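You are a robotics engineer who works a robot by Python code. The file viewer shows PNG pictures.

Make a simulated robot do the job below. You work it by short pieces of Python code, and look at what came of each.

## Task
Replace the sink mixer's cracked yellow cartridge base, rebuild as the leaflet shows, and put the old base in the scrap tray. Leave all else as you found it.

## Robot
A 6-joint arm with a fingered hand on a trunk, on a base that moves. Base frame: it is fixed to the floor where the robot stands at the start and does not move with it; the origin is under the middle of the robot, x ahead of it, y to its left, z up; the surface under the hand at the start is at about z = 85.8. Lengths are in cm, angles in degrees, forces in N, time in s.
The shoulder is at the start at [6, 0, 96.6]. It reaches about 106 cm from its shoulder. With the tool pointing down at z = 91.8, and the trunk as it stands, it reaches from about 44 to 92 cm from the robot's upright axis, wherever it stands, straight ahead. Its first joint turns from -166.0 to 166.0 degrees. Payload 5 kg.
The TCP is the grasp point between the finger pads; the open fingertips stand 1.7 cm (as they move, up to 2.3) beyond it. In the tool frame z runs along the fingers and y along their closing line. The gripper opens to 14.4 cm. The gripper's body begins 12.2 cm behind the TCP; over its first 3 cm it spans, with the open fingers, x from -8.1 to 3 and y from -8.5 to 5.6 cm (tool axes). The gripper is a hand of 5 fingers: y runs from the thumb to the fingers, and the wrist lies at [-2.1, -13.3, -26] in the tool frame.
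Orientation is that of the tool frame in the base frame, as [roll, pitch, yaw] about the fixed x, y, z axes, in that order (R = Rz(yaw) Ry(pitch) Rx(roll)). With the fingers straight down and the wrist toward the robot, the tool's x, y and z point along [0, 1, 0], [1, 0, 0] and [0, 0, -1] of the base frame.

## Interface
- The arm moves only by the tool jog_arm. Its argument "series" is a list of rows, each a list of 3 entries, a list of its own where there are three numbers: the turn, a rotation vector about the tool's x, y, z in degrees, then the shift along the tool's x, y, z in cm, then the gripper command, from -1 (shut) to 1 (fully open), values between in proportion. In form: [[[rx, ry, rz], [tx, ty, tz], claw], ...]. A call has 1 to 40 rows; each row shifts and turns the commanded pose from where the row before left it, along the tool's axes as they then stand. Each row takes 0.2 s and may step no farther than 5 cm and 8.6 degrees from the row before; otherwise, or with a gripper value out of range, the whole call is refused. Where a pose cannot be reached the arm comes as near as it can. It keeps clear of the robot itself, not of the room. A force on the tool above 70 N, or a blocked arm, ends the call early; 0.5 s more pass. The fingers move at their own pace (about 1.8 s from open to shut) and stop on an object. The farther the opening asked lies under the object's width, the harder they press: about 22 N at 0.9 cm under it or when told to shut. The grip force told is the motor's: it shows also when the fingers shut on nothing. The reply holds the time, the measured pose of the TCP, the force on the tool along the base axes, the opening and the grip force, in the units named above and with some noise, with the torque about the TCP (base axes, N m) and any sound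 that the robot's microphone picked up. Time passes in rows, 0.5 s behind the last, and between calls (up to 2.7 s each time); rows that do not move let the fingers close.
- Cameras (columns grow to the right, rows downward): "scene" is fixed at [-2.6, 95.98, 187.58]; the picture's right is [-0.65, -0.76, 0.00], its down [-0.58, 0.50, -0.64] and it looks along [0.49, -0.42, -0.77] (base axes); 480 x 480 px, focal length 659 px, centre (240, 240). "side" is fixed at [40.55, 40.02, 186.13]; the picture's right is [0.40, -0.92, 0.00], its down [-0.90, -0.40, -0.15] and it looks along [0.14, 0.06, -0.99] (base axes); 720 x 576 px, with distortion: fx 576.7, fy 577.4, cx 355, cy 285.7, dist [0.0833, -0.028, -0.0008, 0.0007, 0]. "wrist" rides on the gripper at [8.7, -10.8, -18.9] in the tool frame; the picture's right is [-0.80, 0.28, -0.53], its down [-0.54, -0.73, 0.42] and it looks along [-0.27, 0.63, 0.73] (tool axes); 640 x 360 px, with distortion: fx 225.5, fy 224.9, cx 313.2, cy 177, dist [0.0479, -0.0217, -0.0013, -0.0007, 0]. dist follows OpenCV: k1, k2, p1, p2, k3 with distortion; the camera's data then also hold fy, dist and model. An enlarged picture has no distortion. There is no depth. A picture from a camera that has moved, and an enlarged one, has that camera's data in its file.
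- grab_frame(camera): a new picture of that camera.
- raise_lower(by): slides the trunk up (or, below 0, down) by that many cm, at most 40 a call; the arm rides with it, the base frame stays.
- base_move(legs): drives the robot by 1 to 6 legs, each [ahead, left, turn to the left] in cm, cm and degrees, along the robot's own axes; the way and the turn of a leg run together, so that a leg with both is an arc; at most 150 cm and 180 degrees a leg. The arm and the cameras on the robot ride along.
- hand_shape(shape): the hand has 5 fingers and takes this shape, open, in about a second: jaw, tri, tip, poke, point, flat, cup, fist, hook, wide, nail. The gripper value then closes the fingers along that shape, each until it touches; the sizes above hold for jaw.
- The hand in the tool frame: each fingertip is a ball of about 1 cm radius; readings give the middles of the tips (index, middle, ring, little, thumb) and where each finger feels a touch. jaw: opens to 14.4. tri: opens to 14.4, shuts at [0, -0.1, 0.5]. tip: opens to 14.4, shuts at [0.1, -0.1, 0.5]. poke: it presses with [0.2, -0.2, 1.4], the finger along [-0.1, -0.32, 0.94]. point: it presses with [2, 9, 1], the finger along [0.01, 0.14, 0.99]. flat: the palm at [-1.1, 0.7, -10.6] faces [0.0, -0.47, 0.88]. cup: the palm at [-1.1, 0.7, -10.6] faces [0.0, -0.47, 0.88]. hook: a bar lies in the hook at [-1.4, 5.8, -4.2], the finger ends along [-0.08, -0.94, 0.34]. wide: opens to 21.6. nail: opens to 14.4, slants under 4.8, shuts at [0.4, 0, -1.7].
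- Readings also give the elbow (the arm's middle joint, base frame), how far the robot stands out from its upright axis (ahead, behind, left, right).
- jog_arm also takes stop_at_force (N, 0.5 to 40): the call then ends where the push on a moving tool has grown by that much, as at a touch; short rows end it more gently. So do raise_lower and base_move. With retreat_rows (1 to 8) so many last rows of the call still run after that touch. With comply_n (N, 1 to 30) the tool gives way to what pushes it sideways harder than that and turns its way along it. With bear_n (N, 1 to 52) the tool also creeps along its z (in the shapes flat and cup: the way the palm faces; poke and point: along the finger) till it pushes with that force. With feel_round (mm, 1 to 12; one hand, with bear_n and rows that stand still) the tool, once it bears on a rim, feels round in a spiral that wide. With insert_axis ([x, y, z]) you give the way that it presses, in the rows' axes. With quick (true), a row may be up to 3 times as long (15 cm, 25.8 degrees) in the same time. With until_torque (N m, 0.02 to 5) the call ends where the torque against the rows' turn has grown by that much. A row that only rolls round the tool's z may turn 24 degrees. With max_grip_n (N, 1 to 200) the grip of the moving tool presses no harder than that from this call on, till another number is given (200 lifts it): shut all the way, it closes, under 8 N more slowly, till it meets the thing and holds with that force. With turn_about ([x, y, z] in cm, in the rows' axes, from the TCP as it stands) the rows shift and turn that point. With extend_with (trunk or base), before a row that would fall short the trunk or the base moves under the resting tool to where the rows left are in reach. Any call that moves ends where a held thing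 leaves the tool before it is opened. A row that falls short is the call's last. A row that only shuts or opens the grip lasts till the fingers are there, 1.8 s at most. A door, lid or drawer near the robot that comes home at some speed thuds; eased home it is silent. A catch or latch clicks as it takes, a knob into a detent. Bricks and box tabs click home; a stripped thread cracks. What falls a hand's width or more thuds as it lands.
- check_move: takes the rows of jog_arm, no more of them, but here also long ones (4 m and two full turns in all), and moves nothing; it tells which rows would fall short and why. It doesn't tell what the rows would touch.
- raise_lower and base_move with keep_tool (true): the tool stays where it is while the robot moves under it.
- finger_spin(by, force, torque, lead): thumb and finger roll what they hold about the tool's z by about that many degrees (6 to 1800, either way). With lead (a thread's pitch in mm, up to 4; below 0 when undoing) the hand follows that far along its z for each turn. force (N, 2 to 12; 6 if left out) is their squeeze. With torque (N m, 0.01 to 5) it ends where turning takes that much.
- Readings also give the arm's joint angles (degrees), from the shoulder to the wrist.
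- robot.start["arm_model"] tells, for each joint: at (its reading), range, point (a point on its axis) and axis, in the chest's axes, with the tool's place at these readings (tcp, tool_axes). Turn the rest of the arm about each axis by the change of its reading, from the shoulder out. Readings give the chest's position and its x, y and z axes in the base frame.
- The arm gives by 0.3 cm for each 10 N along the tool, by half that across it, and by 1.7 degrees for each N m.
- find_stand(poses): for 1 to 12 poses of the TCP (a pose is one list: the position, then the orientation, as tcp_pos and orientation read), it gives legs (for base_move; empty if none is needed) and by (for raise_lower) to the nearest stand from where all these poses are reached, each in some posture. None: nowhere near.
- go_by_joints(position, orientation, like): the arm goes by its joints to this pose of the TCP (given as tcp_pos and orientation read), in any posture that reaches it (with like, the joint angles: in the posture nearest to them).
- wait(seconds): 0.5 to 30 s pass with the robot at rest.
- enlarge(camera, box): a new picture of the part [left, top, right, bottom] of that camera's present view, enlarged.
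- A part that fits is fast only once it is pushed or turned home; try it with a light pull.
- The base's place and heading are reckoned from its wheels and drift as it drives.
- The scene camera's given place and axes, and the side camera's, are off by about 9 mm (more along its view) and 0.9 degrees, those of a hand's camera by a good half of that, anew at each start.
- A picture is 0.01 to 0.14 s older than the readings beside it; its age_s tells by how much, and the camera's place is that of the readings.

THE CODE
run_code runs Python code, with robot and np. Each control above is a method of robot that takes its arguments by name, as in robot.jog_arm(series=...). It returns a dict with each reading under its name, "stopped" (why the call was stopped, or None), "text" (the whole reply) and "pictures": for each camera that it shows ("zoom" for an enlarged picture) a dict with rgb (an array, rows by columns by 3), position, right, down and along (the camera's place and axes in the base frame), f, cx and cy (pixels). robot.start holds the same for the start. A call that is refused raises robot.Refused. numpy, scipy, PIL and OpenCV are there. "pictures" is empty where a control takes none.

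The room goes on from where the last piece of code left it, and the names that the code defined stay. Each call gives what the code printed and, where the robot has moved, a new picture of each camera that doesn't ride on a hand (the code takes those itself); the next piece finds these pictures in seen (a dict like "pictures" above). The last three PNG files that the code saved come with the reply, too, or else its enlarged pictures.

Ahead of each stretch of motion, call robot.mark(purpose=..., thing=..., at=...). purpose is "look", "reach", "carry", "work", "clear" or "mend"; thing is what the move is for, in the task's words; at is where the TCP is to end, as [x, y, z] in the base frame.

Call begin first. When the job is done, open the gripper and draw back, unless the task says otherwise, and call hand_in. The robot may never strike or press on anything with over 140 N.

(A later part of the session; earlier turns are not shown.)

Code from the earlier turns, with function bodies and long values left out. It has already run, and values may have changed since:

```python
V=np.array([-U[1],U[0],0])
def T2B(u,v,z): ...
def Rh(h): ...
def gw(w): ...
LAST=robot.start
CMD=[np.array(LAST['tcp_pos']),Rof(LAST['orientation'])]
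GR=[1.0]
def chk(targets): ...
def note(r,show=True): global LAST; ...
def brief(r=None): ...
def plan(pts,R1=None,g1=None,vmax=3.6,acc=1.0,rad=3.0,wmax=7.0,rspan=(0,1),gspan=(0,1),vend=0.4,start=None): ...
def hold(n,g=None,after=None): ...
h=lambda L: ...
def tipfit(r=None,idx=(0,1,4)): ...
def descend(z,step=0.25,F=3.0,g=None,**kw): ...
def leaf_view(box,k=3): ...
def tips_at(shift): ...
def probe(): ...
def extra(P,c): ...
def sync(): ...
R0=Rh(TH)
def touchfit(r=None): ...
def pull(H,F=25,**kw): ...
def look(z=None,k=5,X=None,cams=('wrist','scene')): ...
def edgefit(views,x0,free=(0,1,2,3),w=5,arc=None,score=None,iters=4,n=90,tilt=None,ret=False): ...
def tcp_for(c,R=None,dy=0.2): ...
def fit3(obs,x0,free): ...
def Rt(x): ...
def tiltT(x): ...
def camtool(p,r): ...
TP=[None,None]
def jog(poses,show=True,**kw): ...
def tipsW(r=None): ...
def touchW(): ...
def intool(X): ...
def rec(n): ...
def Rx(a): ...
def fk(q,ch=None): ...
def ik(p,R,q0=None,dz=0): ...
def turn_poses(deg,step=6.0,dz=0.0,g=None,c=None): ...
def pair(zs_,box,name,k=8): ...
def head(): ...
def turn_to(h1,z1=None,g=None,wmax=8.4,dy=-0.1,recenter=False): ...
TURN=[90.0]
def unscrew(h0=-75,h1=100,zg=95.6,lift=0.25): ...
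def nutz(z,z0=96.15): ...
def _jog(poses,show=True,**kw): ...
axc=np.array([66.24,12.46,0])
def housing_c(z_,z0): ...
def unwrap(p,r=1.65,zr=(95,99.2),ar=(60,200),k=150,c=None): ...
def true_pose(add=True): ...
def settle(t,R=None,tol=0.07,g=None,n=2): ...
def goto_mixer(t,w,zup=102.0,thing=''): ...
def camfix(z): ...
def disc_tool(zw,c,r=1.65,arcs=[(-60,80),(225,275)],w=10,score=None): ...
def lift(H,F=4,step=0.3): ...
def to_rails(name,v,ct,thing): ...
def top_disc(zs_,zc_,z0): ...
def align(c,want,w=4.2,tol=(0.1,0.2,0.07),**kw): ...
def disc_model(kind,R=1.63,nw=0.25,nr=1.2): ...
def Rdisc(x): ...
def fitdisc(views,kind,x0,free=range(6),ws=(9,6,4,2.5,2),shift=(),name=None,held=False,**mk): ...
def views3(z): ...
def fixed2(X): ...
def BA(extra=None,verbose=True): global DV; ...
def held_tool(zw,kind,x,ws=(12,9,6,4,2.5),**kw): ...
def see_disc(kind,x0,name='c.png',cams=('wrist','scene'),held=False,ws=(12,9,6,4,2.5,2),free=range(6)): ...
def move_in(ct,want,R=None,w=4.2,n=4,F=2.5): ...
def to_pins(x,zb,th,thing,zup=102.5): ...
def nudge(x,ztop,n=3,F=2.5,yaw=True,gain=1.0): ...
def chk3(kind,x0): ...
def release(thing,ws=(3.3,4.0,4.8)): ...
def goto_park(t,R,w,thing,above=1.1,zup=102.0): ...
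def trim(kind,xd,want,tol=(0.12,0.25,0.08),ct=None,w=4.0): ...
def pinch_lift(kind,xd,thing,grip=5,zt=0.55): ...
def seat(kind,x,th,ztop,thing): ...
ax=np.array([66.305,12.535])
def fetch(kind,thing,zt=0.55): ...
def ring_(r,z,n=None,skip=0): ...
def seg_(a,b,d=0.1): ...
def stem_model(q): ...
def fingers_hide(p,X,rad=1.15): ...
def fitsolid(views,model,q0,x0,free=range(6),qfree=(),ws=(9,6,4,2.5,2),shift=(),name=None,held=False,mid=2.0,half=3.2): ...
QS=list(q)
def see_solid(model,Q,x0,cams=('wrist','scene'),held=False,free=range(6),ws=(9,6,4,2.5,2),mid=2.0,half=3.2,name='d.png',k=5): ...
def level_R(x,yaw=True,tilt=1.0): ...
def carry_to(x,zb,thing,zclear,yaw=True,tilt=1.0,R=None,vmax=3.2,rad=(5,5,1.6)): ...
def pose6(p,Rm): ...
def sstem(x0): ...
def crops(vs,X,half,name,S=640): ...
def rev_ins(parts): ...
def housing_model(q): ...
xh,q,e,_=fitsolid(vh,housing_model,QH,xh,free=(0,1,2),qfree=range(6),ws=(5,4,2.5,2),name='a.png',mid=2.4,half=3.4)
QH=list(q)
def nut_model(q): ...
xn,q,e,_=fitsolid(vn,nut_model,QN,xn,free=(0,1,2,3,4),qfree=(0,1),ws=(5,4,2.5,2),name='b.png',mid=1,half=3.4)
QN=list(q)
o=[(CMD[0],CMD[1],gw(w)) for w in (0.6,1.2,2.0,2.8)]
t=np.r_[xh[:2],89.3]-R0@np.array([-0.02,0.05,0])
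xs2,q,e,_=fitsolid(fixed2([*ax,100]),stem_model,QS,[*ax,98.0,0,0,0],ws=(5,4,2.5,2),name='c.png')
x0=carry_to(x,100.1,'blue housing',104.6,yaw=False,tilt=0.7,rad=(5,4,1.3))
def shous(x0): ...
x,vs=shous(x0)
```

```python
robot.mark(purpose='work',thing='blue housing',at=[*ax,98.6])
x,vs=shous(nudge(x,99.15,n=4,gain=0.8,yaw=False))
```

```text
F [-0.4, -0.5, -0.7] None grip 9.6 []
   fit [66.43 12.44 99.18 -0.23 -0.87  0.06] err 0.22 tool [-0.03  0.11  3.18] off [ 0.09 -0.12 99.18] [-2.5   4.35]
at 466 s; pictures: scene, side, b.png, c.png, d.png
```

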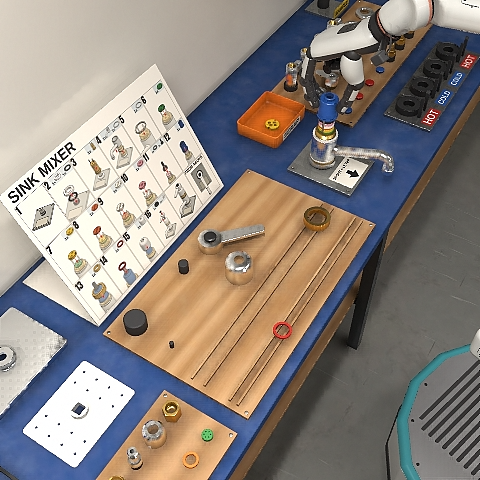

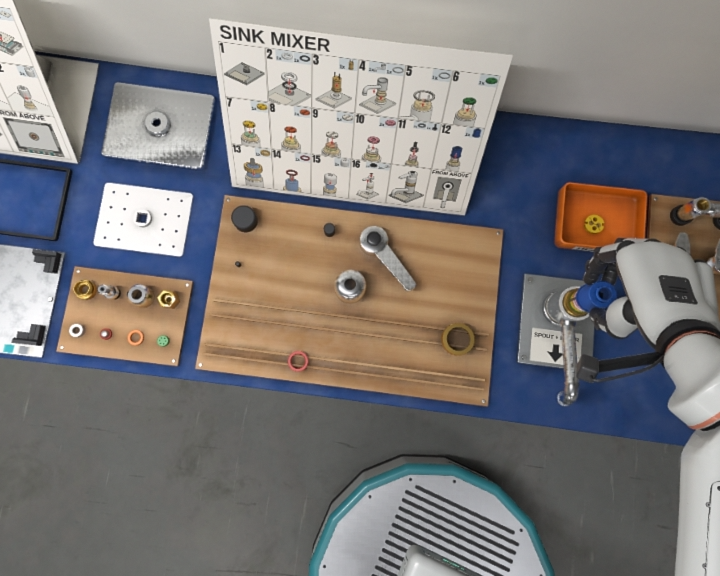

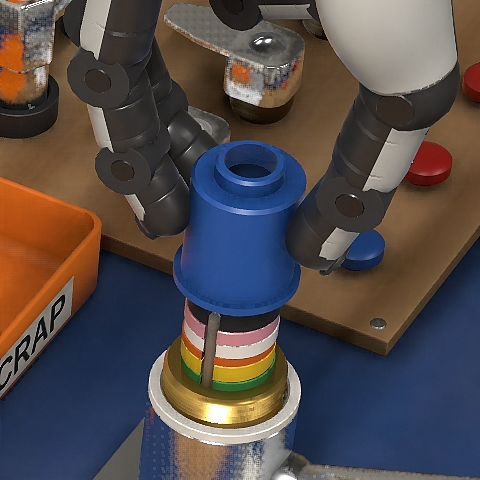

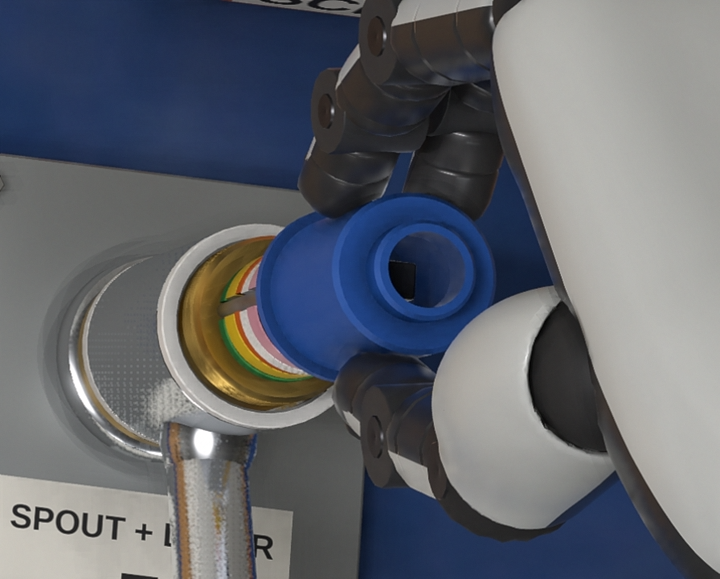

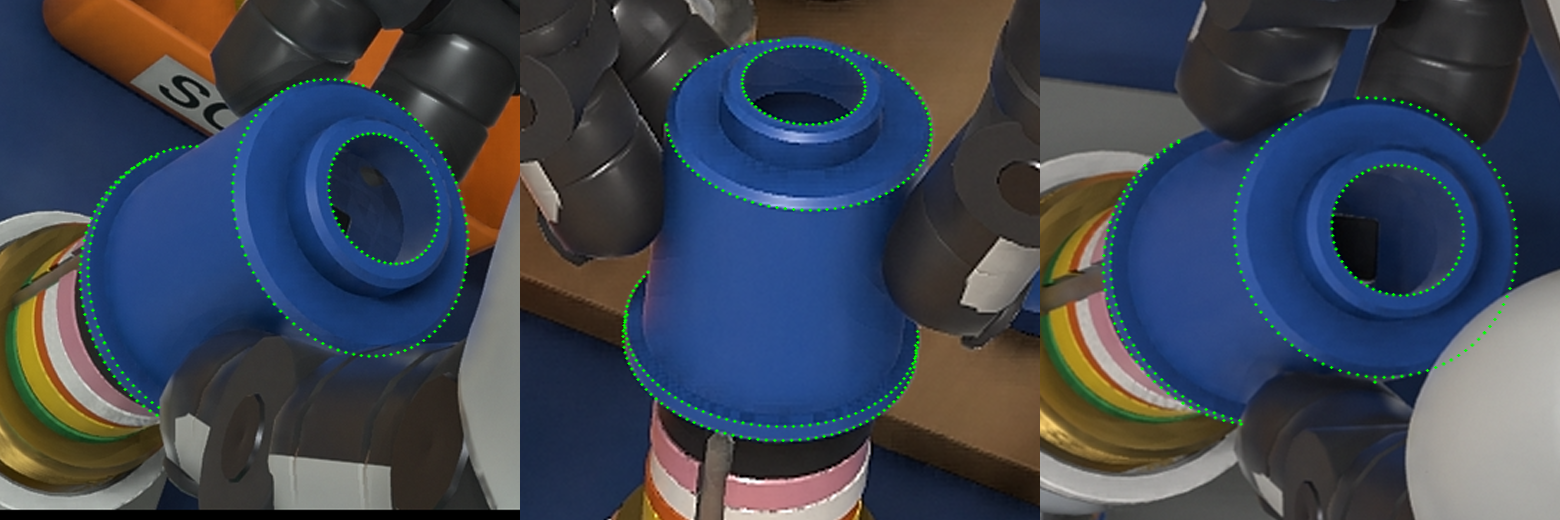

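```python
x,vs=shous(nudge(x,98.1,n=5,gain=0.75,yaw=False)); brief()
```

```text
F [-1.0, -0.7, -0.5] None grip 10.2 []
   fit [66.44 12.53 98.05  0.05 -0.51  0.06] err 0.22 tool [-0.    0.11  3.32] off [ 0.13 -0.04 98.05] [1.66 3.34]
t 467.3 tcp [66.26, 12.56, 101.33] ori [179.3, 0.1, 106.7] F [-1.0, -0.7, -0.5] M [-0.04, 0.02, 0.0] w 3.03 gf 10.2 stop None
    fingertips: [[1.2, 2.24, 0.47], [-1.26, 2.35, 0.53], [-3.6, -0.61, -9.35], [-5.26, -0.8, -10.05], [-0.13, -2.8, 0.45]]
    touch: [[0.79, 1.69, 0.48], [-0.92, 1.71, 0.5], -, -, [-0.02, -1.91, 0.38]]
    joint angles: [-7.9, 5.3, 0.0, 96.0, -4.8, 48.3, -25.6]
    joints allow a turn about the tool's z of: [120.0, -100.0]
at 467 s; pictures: scene, side, b.png, c.png, d.png
```

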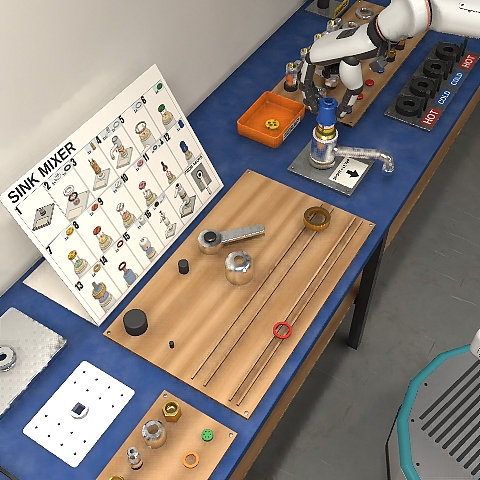

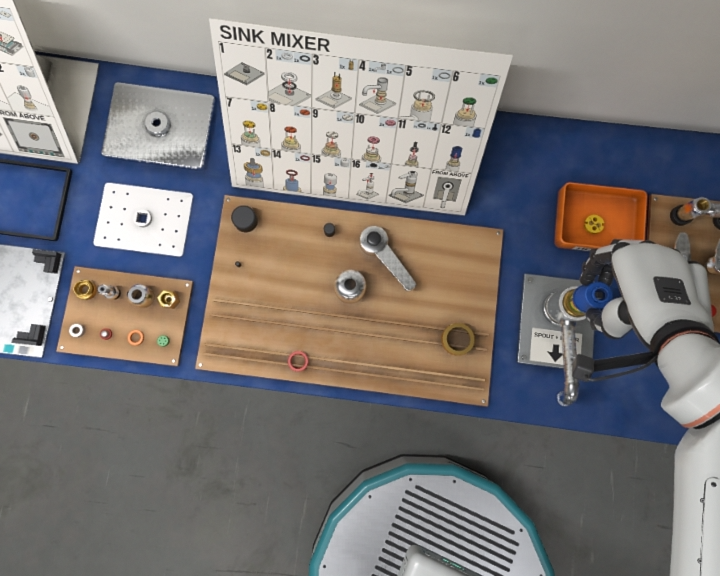

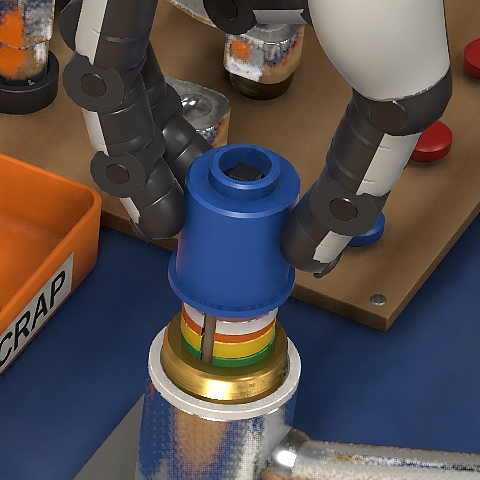

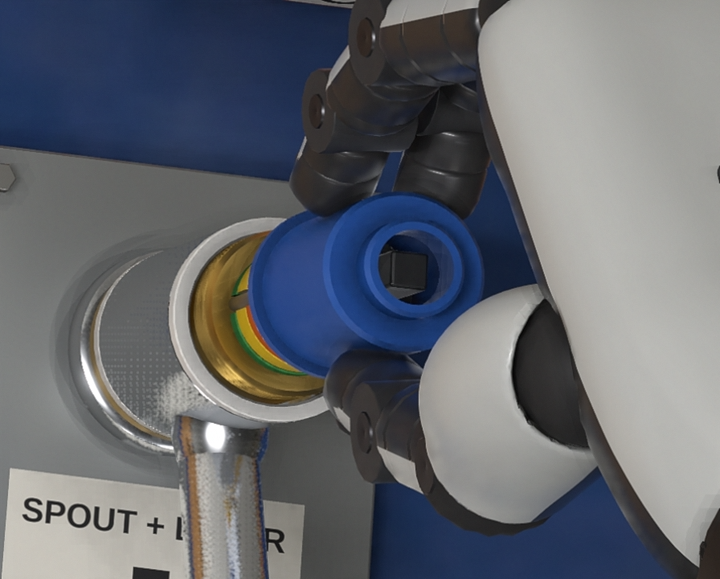

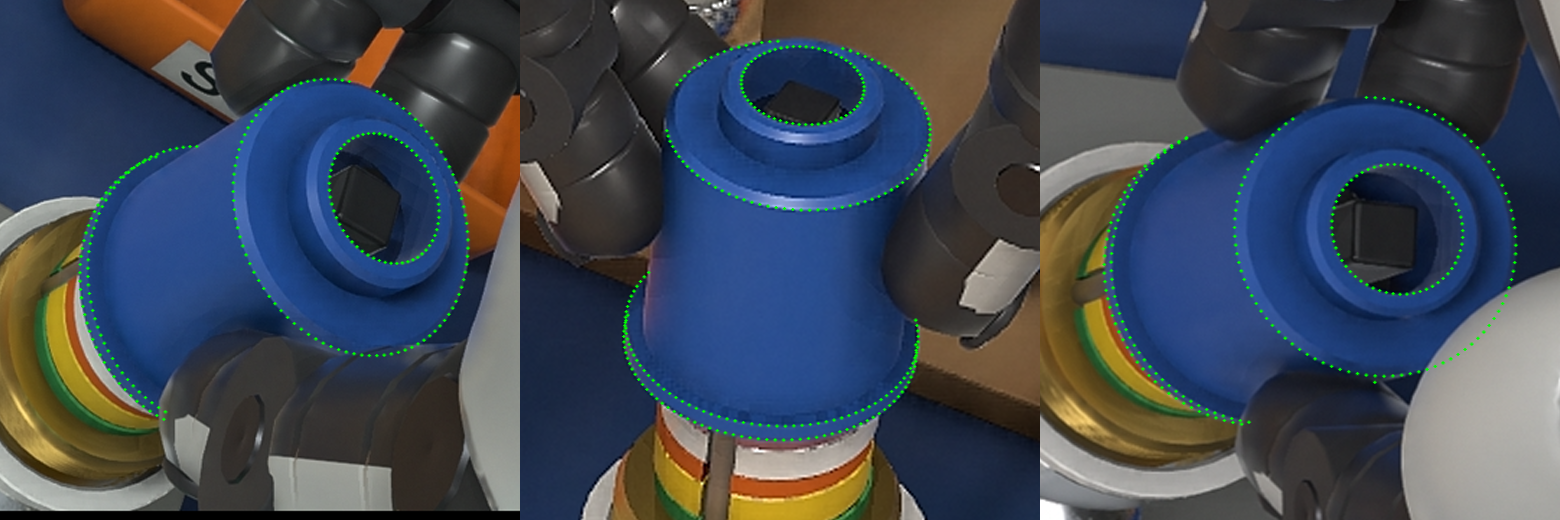

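```python
x0=nudge(x,95.2,n=11,gain=0.9,yaw=False,F=3.0); x0[2]=max(x0[2],95.36)
x,vs=shous(x0); brief()
```

```text
F [0.1, -1.0, 2.3] None grip 9.5 []
   fit [66.31 12.52 95.39 -0.15 -0.17  0.06] err 0.24 tool [-0.08 -0.02  3.24] off [-0.   -0.01 95.39] [-1.09 -2.43]
t 469.8 tcp [66.23, 12.52, 98.55] ori [179.2, 0.2, 106.6] F [0.1, -1.0, 2.3] M [-0.03, 0.04, 0.0] w 3.07 gf 9.5 stop None
    fingertips: [[1.2, 2.24, 0.47], [-1.26, 2.35, 0.53], [-3.6, -0.61, -9.35], [-5.26, -0.8, -10.05], [0.04, -2.86, 0.39]]
    touch: [[0.76, 1.66, 0.55], [-0.91, 1.78, 0.52], -, -, [-0.04, -1.95, 0.4]]
    joint angles: [-7.9, 5.7, 0.0, 99.4, -2.9, 43.8, -25.1]
    joints allow a turn about the tool's z of: [130.0, -100.0]
at 470 s; pictures: scene, side, b.png, c.png, d.png
```

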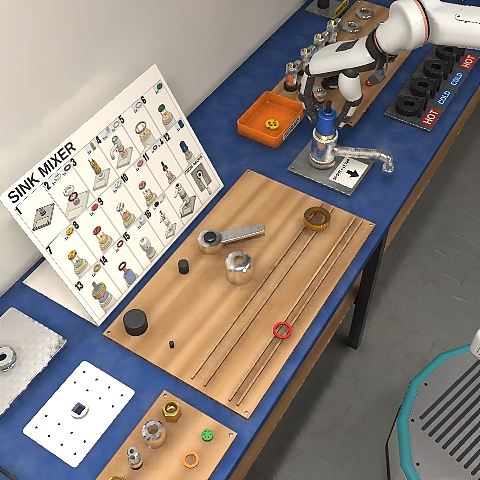

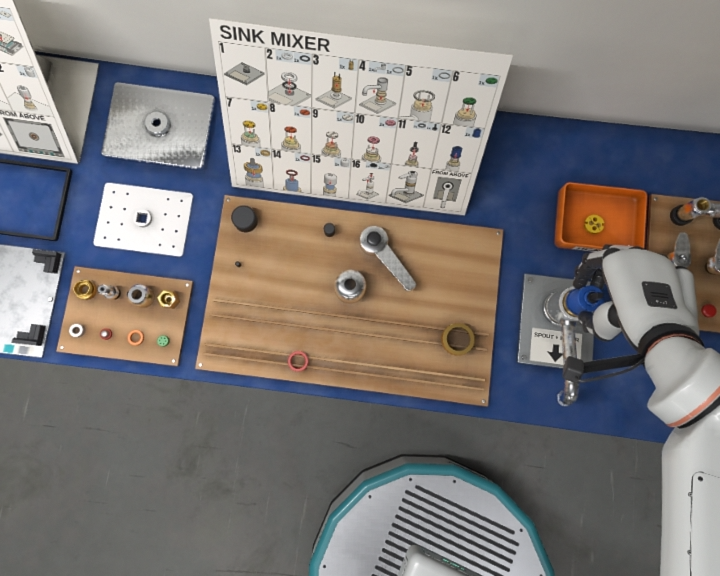

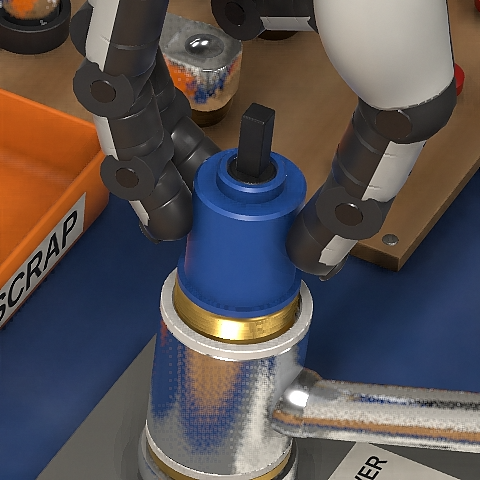

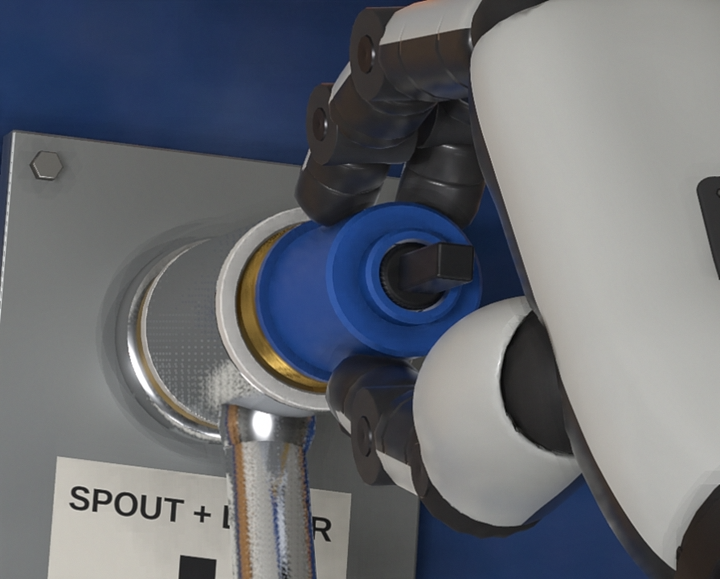

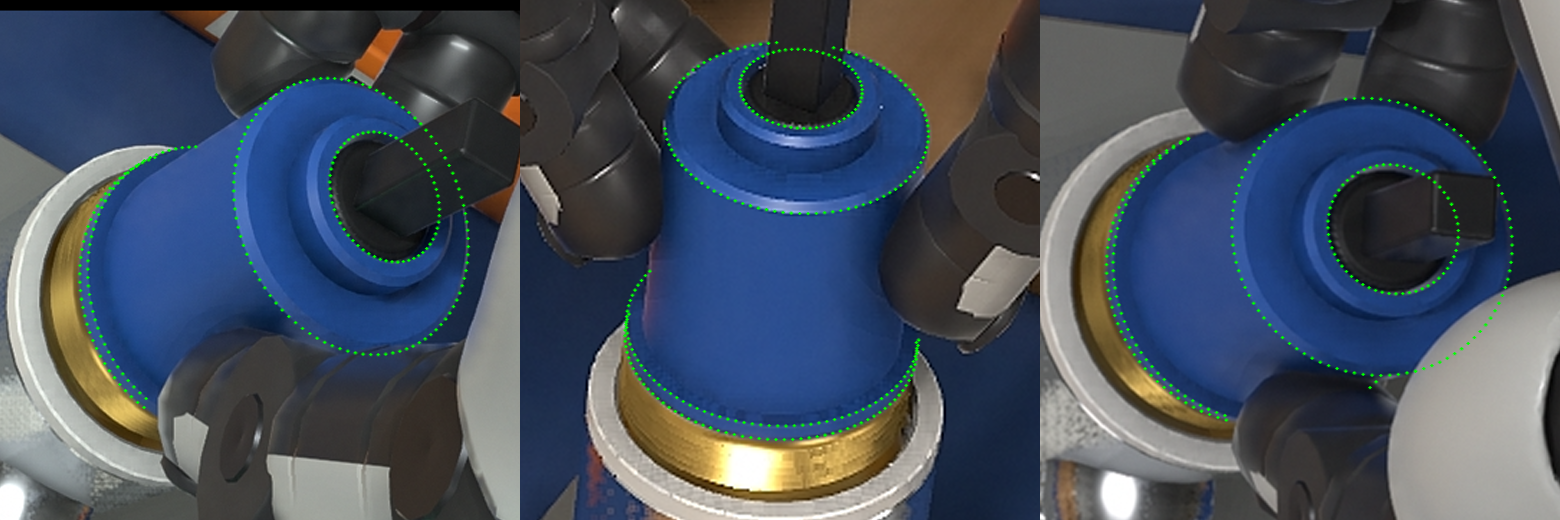

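```python
rec('housing_back')
release('blue housing',ws=(3.8,4.6,5.6))
t=np.r_[xn[:2],87.75]-R0@np.array([0.0,-0.08,0])
robot.mark(purpose='reach',thing='brass nut',at=t.tolist())
jog(plan([[CMD[0][0],CMD[0][1],106.3],T2B(62,4,106.3),[t[0],t[1],97],t+[0,0,1.1]],R0,gw(7.4),rad=[2.2,5,4],gspan=(0.0,0.6),acc=0.8,vend=0.3))
x,vs=see_solid(nut_model,QN,xn,cams=('wrist',),held=True,free=(0,1),mid=1.2,half=3.6,k=4); print(intool(xn[:3]))
```

```text
t 475.4 tcp [54.09, 26.65, 88.96] ori [-179.9, 0.1, 106.5] F [0.6, 0.2, -0.7] M [-0.03, 0.02, 0.02] w 7.28 gf 0.0 stop None
    fingertips: [[1.38, 4.72, 0.63], [-1.16, 4.77, 0.55], [-3.43, -1.0, -7.81], [-5.18, -1.23, -8.77], [-0.04, -4.82, 0.44]]
    joint angles: [-30.1, 0.0, 0.0, 119.8, -27.0, 29.3, 21.3]
    joints allow a turn about the tool's z of: [210.0, 0.0]
    cmd [54.32 26.58 88.85] true [54.06 26.67 88.89] dT [-0.23  0.17  0.03] drot [-0.05  0.09 -0.12]
   fit [54.25 26.54 86.51  0.1  -0.02  0.  ] err 0.24 tool [-0.18  0.15  2.38] off [-7.55 16.86 86.51] []
[-0.16  0.15  2.38]
at 475 s; pictures: scene, side, a.png, d.png
```

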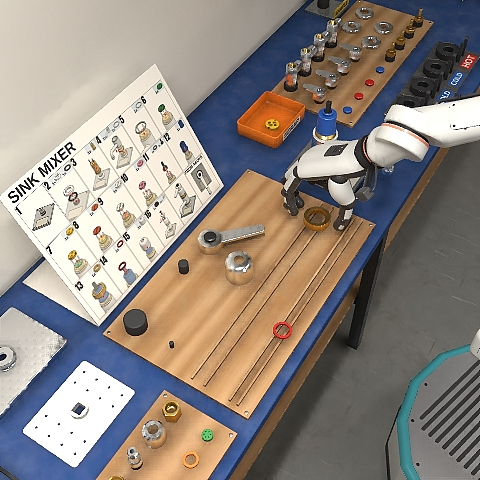

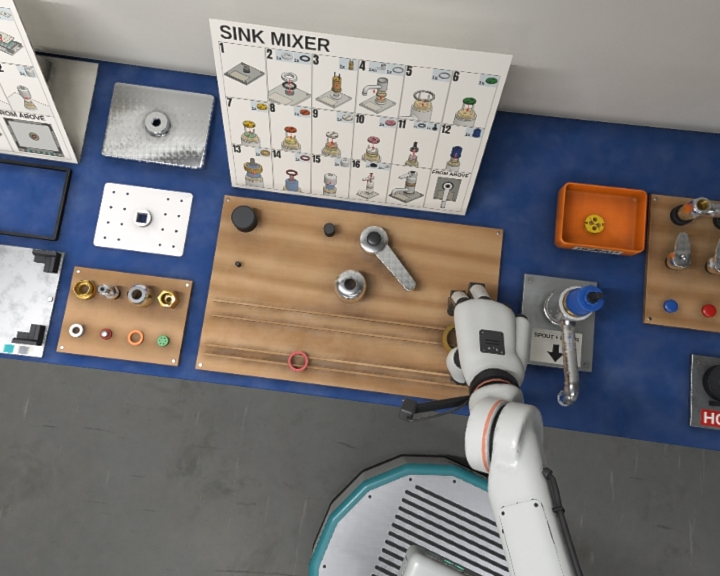

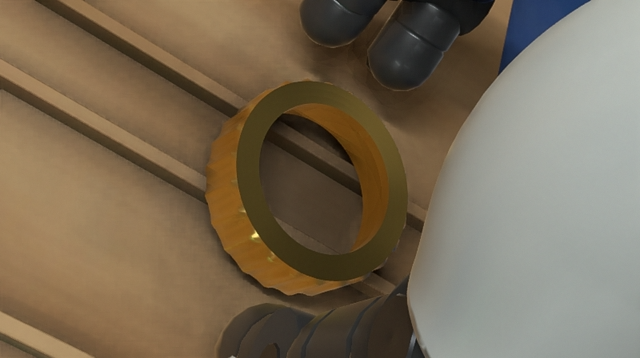

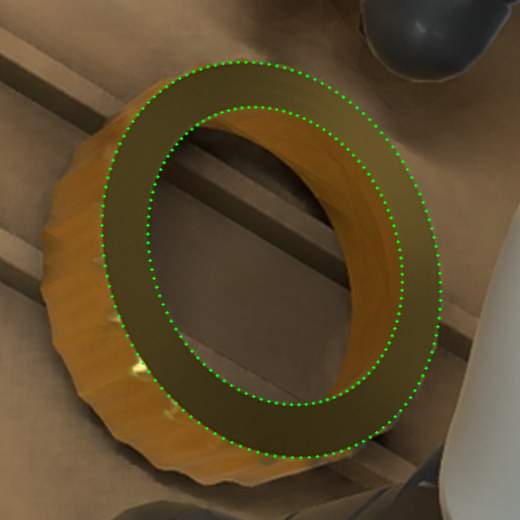

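```python
xhs,q,e,_=fitsolid(fixed2([*ax,98]),housing_model,QH,[*ax,95.36,0,0,0],free=range(5),ws=(5,4,2.5,2)); print('housing',xhs,e)
move_in(np.array([-0.17,0.15,2.38]),np.array([0.02,-0.05,1.3]),w=6.4,n=4)
print(LAST['stopped'],intool(xn[:3]))
jog(hold(3,-1),max_grip_n=16,show=False); brief()
robot.mark(purpose='carry',thing='brass nut',at=[*ax,96.2])
jog([(CMD[0]+[0,0,d],CMD[1],-1) for d in (0.15,0.4,0.8,1.4)],show=False); brief()
x0=xn.copy(); x0[2]+=1.4
x,vs=see_solid(nut_model,QN,x0,held=True,mid=1.2,half=3.6,k=4,free=range(5))
Rn=Rh(100); print(chk([(np.array([*ax,106.0]),Rn),(np.array([*ax,101.0]),Rn),(np.array([*ax,96.0]),Rn)]))
```

```text
housing [66.29 12.53 95.38 -0.06  0.04  0.  ] 0.23
None [ 0.12 -0.18  1.22]
t 478.5 tcp [54.48, 26.5, 87.8] ori [-180.0, 0.1, 106.3] F [0.8, -0.2, 0.6] M [0.04, -0.02, -0.01] w 4.35 gf 15.8 stop None
    mean force: [-0.03, 0.11, -0.01]
    fingertips: [[1.32, 2.85, 0.6], [-1.16, 2.78, 0.51], [-3.58, -0.98, -8.62], [-5.09, -0.98, -9.43], [-0.03, -3.91, 0.43]]
    touch: [[1.18, 2.15, 0.57], [-0.85, 2.09, 0.5], -, -, [0.08, -3.11, 0.47]]
    joint angles: [-29.6, 1.2, 0.0, 120.2, -27.0, 27.3, 22.1]
    joints allow a turn about the tool's z of: [210.0, 0.0]
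t 479.8 tcp [54.48, 26.55, 89.31] ori [-180.0, 0.1, 106.3] F [0.7, 0.6, -1.1] M [0.01, 0.0, 0.02] w 4.38 gf 15.8 stop None
    fingertips: [[1.32, 2.85, 0.6], [-1.16, 2.78, 0.51], [-3.66, -0.73, -9.29], [-5.27, -0.79, -9.98], [-0.03, -3.91, 0.43]]
    touch: [[1.01, 2.11, 0.56], [-0.86, 2.07, 0.52], -, -, [0.03, -3.09, 0.35]]
    joint angles: [-29.7, 0.1, 0.0, 119.1, -26.2, 29.7, 20.0]
    joints allow a turn about the tool's z of: [210.0, 0.0]
   fit [54.21 26.5  87.92 -0.78 -0.01  0.  ] err 0.48 tool [ 0.08 -0.26  1.35] off [-7.6  16.83 87.92] []
every row is in reach
fingertips at the last pose, as now bent (base frame): [[64.5, 15.2, 95.4], [67.0, 15.5, 95.5], [70.0, 12.5, 105.3], [71.6, 12.7, 106.0], [67.0, 8.7, 95.6]]
at 480 s; pictures: scene, side, a.png, b.png, d.png
```

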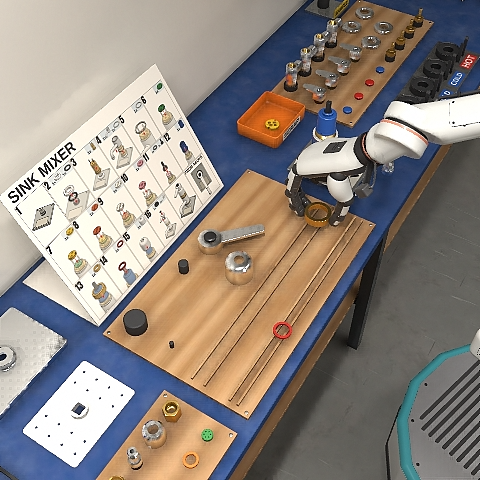

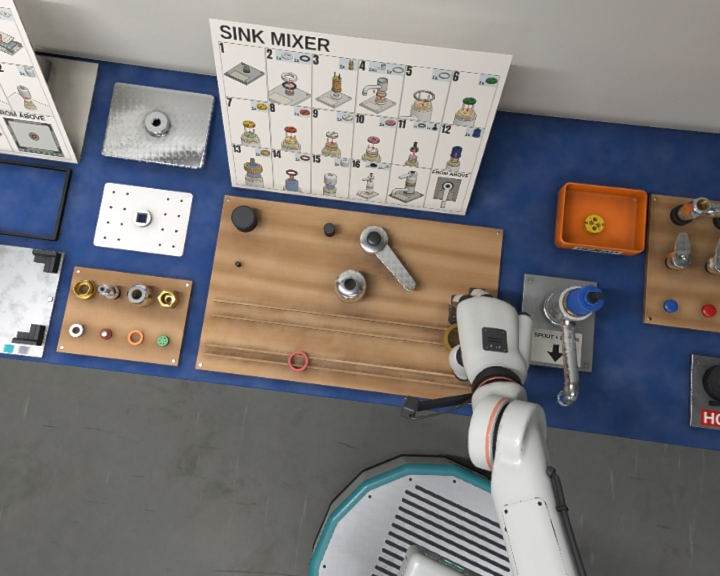

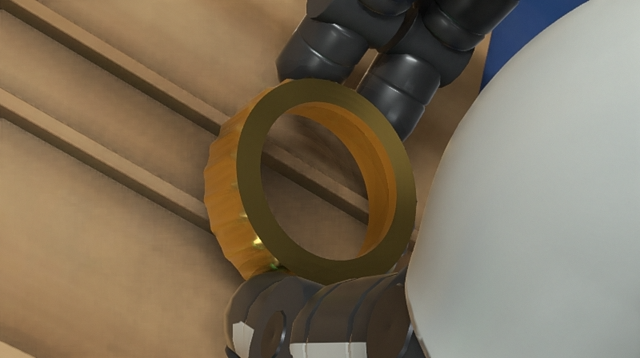

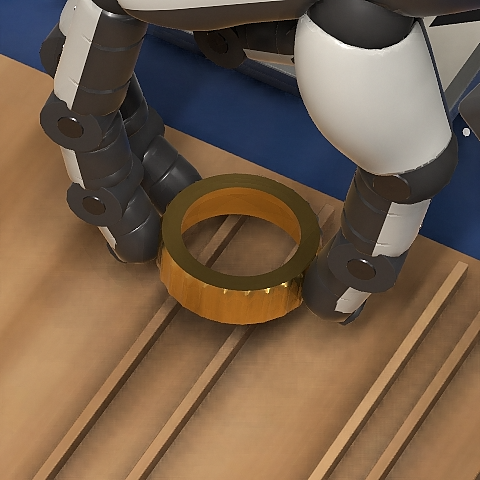

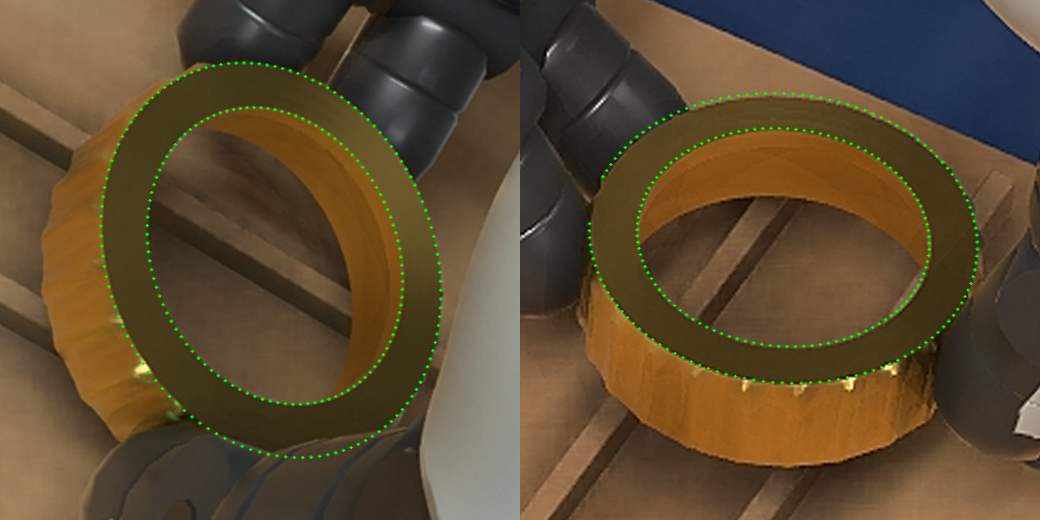

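```python
ct=intool(x[:3]); R=Rh(100); t=np.array([*ax,100.05])-R@ct
robot.mark(purpose='carry',thing='brass nut',at=t.tolist())
jog(plan([[CMD[0][0],CMD[0][1],101],T2B(64.5,2,106.4),[t[0],t[1],106.4],t],R,rad=[5,4,1.3],acc=0.6,vmax=3.2,vend=0.25,rspan=(0.12,0.88)))
def snut(x0,free=range(5)): return see_solid(nut_model,QN,x0,held=True,cams=('wrist','scene','side'),ws=(9,6,4,2.5,2),free=free,mid=0.6,half=4.4,k=4)
x,vs=snut(np.r_[TP[0]+TP[1]@ct,0,0,0])
```

```text
t 484.7 tcp [66.42, 12.8, 101.48] ori [-179.9, 0.0, -170.0] F [-0.4, -0.2, -1.1] M [0.01, 0.01, 0.03] w 4.38 gf 16.3 stop None
    fingertips: [[1.21, 2.87, 0.63], [-1.32, 2.72, 0.52], [-3.51, -0.61, -9.3], [-5.3, -0.81, -10.15], [-0.03, -3.91, 0.43]]
    touch: [[1.05, 2.11, 0.65], [-0.96, 2.0, 0.51], -, -, [0.19, -3.03, 0.39]]
    joint angles: [0.0, 35.3, 0.0, 54.1, -3.6, 118.9, -138.0]
    joints allow a turn about the tool's z of: [200.0, -20.0]
    cmd [ 66.32  12.82 101.4 ] true [ 66.39  12.78 101.45] dT [ 0.05 -0.06  0.06] drot [-0.01  0.01  0.03]
   fit [ 66.4   12.43 100.16  -0.46  -0.54   0.  ] err 0.23 tool [ 0.05 -0.35  1.3 ] off [  0.06  -0.13 100.16] [-1.43 -2.42]
at 485 s; pictures: scene, side, b.png, c.png, d.png
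```

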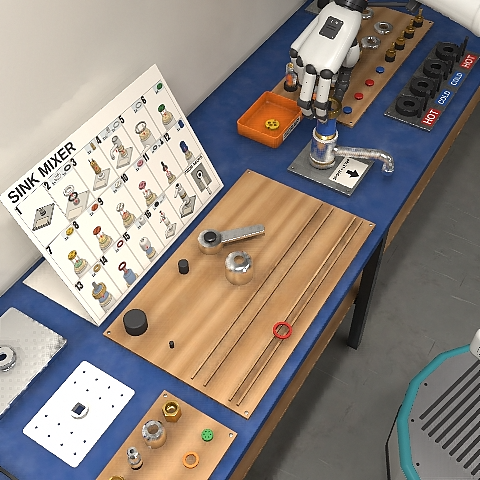

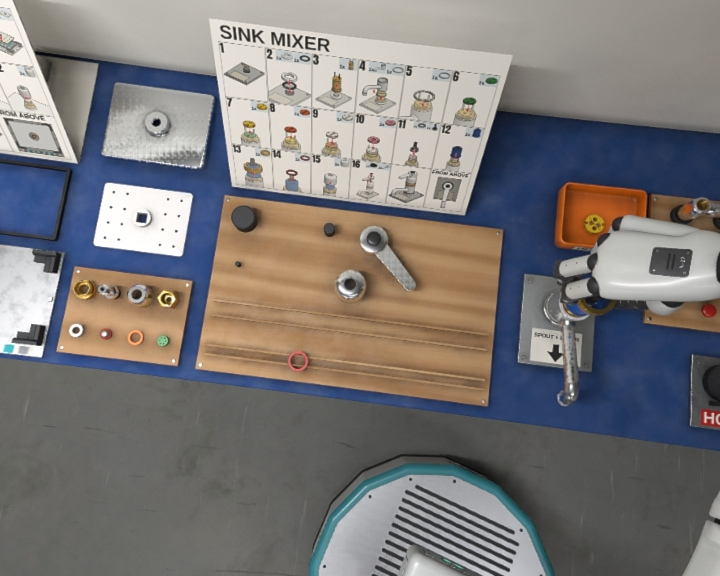

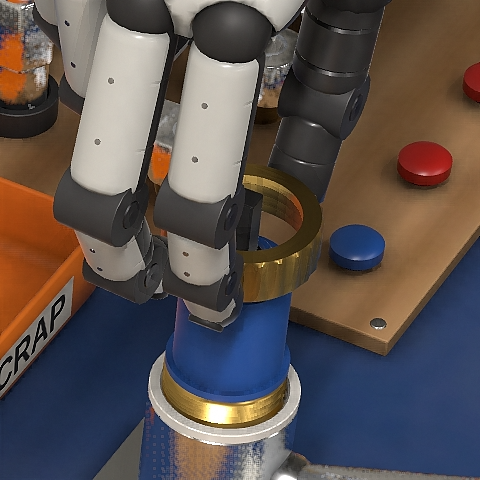

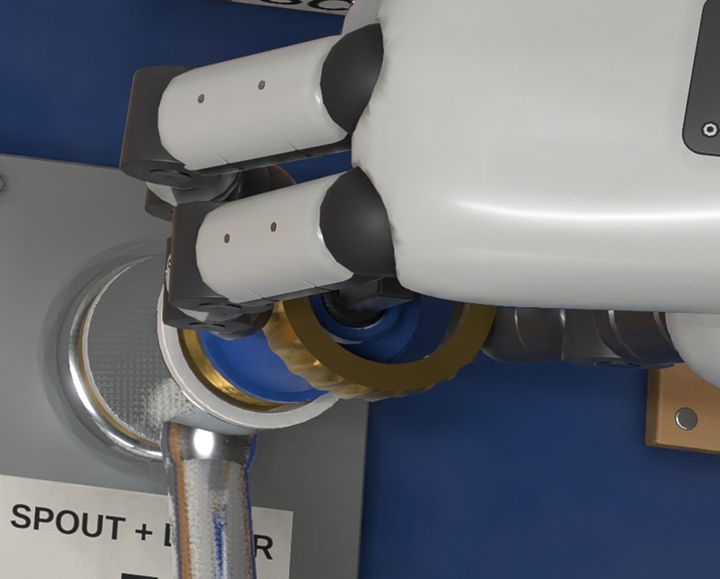

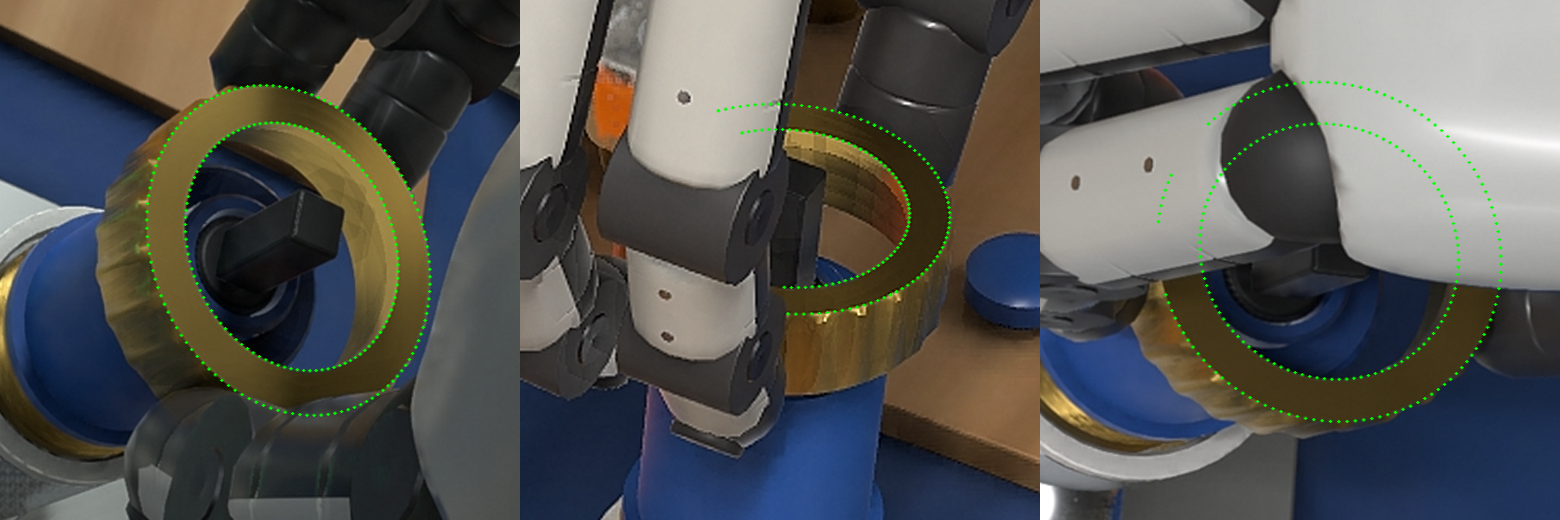

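```python
robot.mark(purpose='work',thing='brass nut',at=[*ax,96.2])
x,vs=snut(nudge(x,98.55,n=5,gain=0.8,yaw=False))
```

```text
F [0.5, 0.2, -1.0] None grip 16.3 []
   fit [66.31 12.54 98.5  -0.51 -0.21  0.  ] err 0.22 tool [ 0.04 -0.34  1.25] off [ 0.   0.  98.5] [-1.19 -0.62]
at 486 s; pictures: scene, side, b.png, c.png, d.png
```

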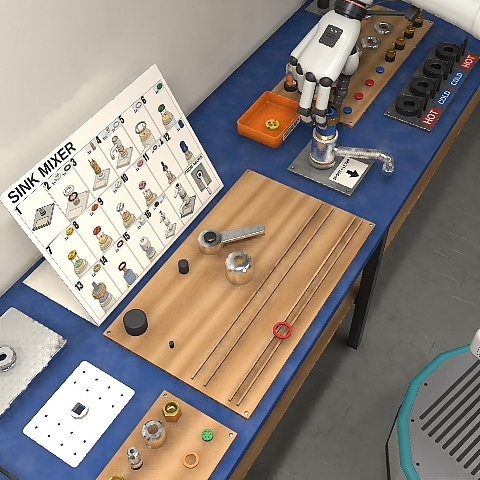

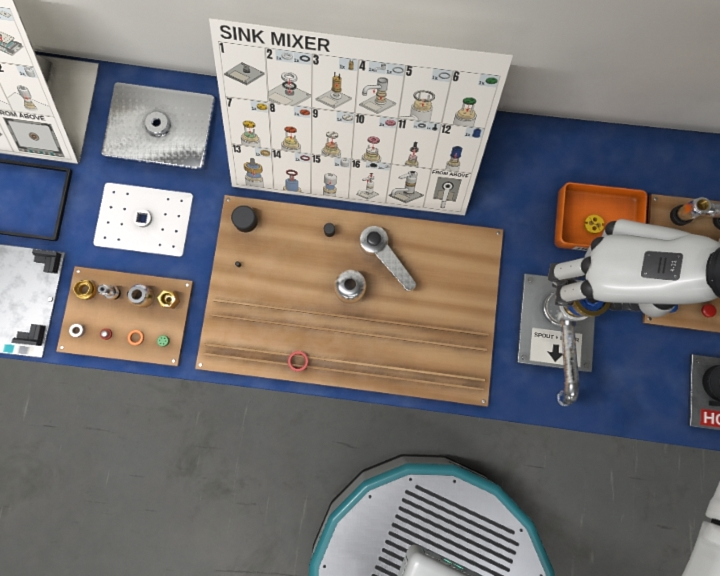

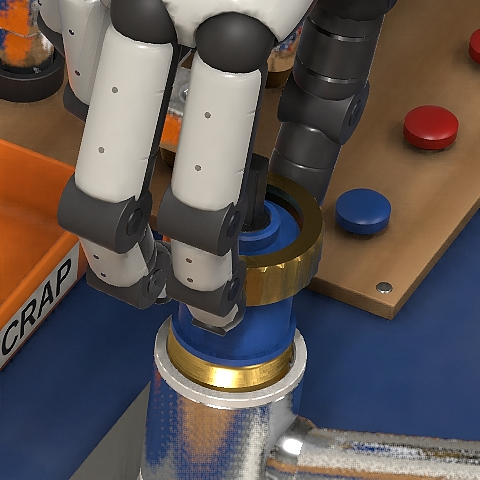

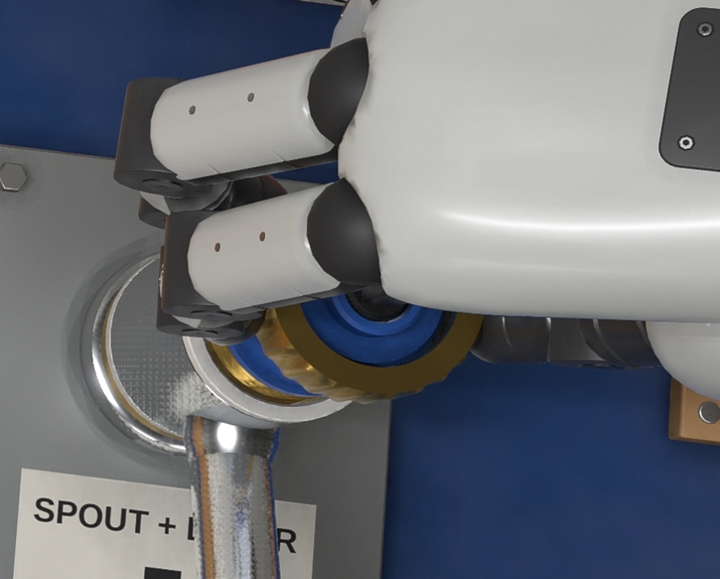

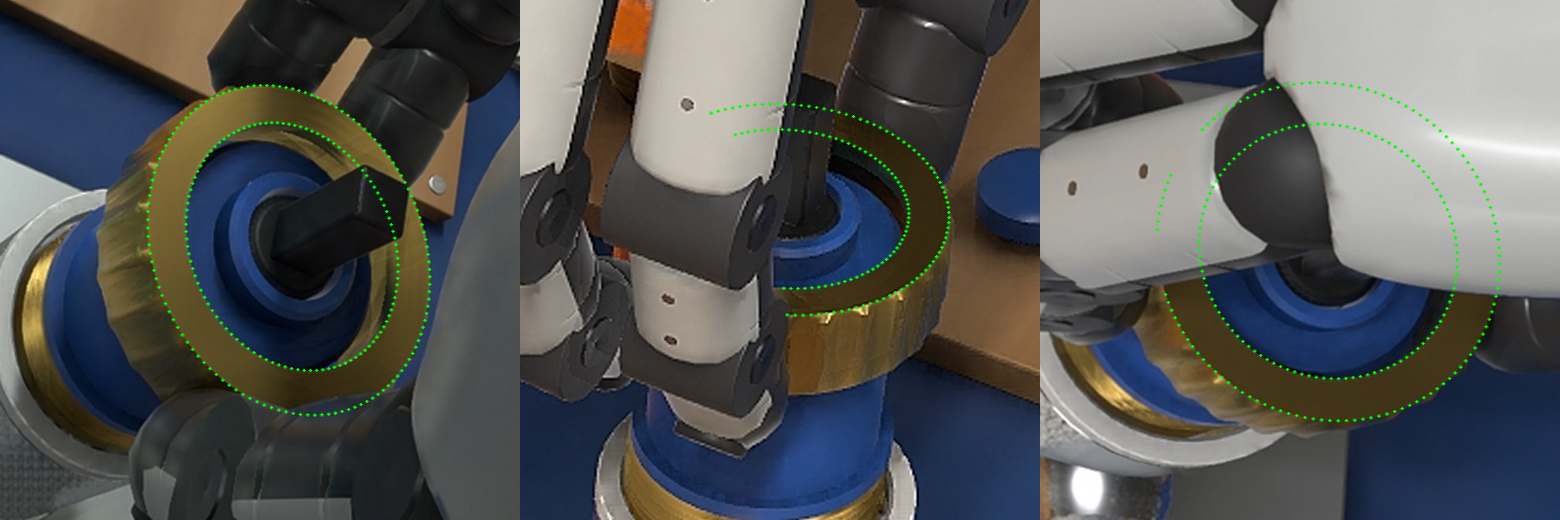

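```python
x0=nudge(x,94.6,n=14,gain=0.0,yaw=False,F=3.5); x0[2]=max(x0[2],94.9)
x,vs=snut(x0); brief()
print(axc, TURN)
```

```text
command moved by [-0.    0.01  0.22] 0.02
   F [1.1, -0.8, 0.2] stopped in row 14: the force on the tool changed by as much as was asked; the commanded pose now lies on the row's line, as far along as the tool got grip 15.7 []
   fit [66.3  12.53 94.96 -0.15  0.46  0.  ] err 0.25 tool [ 0.05 -0.39  1.19] off [-0.    0.   94.96] [-3.89 -1.88]
t 489.7 tcp [66.2, 12.99, 96.11] ori [-179.9, 0.0, -170.0] F [1.1, -0.8, 0.2] M [0.01, 0.01, 0.05] w 4.35 gf 15.7 stop stopped in row 14: the force on the tool changed by as much as was asked; the commanded pose now lies on the row's line, as far along as the tool got
    fingertips: [[1.3, 2.81, 0.49], [-1.3, 2.69, 0.5], [-3.51, -0.61, -9.3], [-5.3, -0.81, -10.15], [0.04, -3.85, 0.39]]
    touch: [[1.2, 2.11, 0.53], [-0.96, 1.97, 0.46], -, -, [0.16, -3.08, 0.44]]
    joint angles: [-0.1, 34.7, 0.0, 62.3, 0.9, 109.9, -137.6]
    joints allow a turn about the tool's z of: [210.0, -20.0]
    stopped in row 14: the force on the tool changed by as much as was asked; the commanded pose now lies on the row's line, as far along as the tool got
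[66.24 12.46  0.  ] [1489.5193936727028]
at 490 s; pictures: scene, side, b.png, c.png, d.png
```

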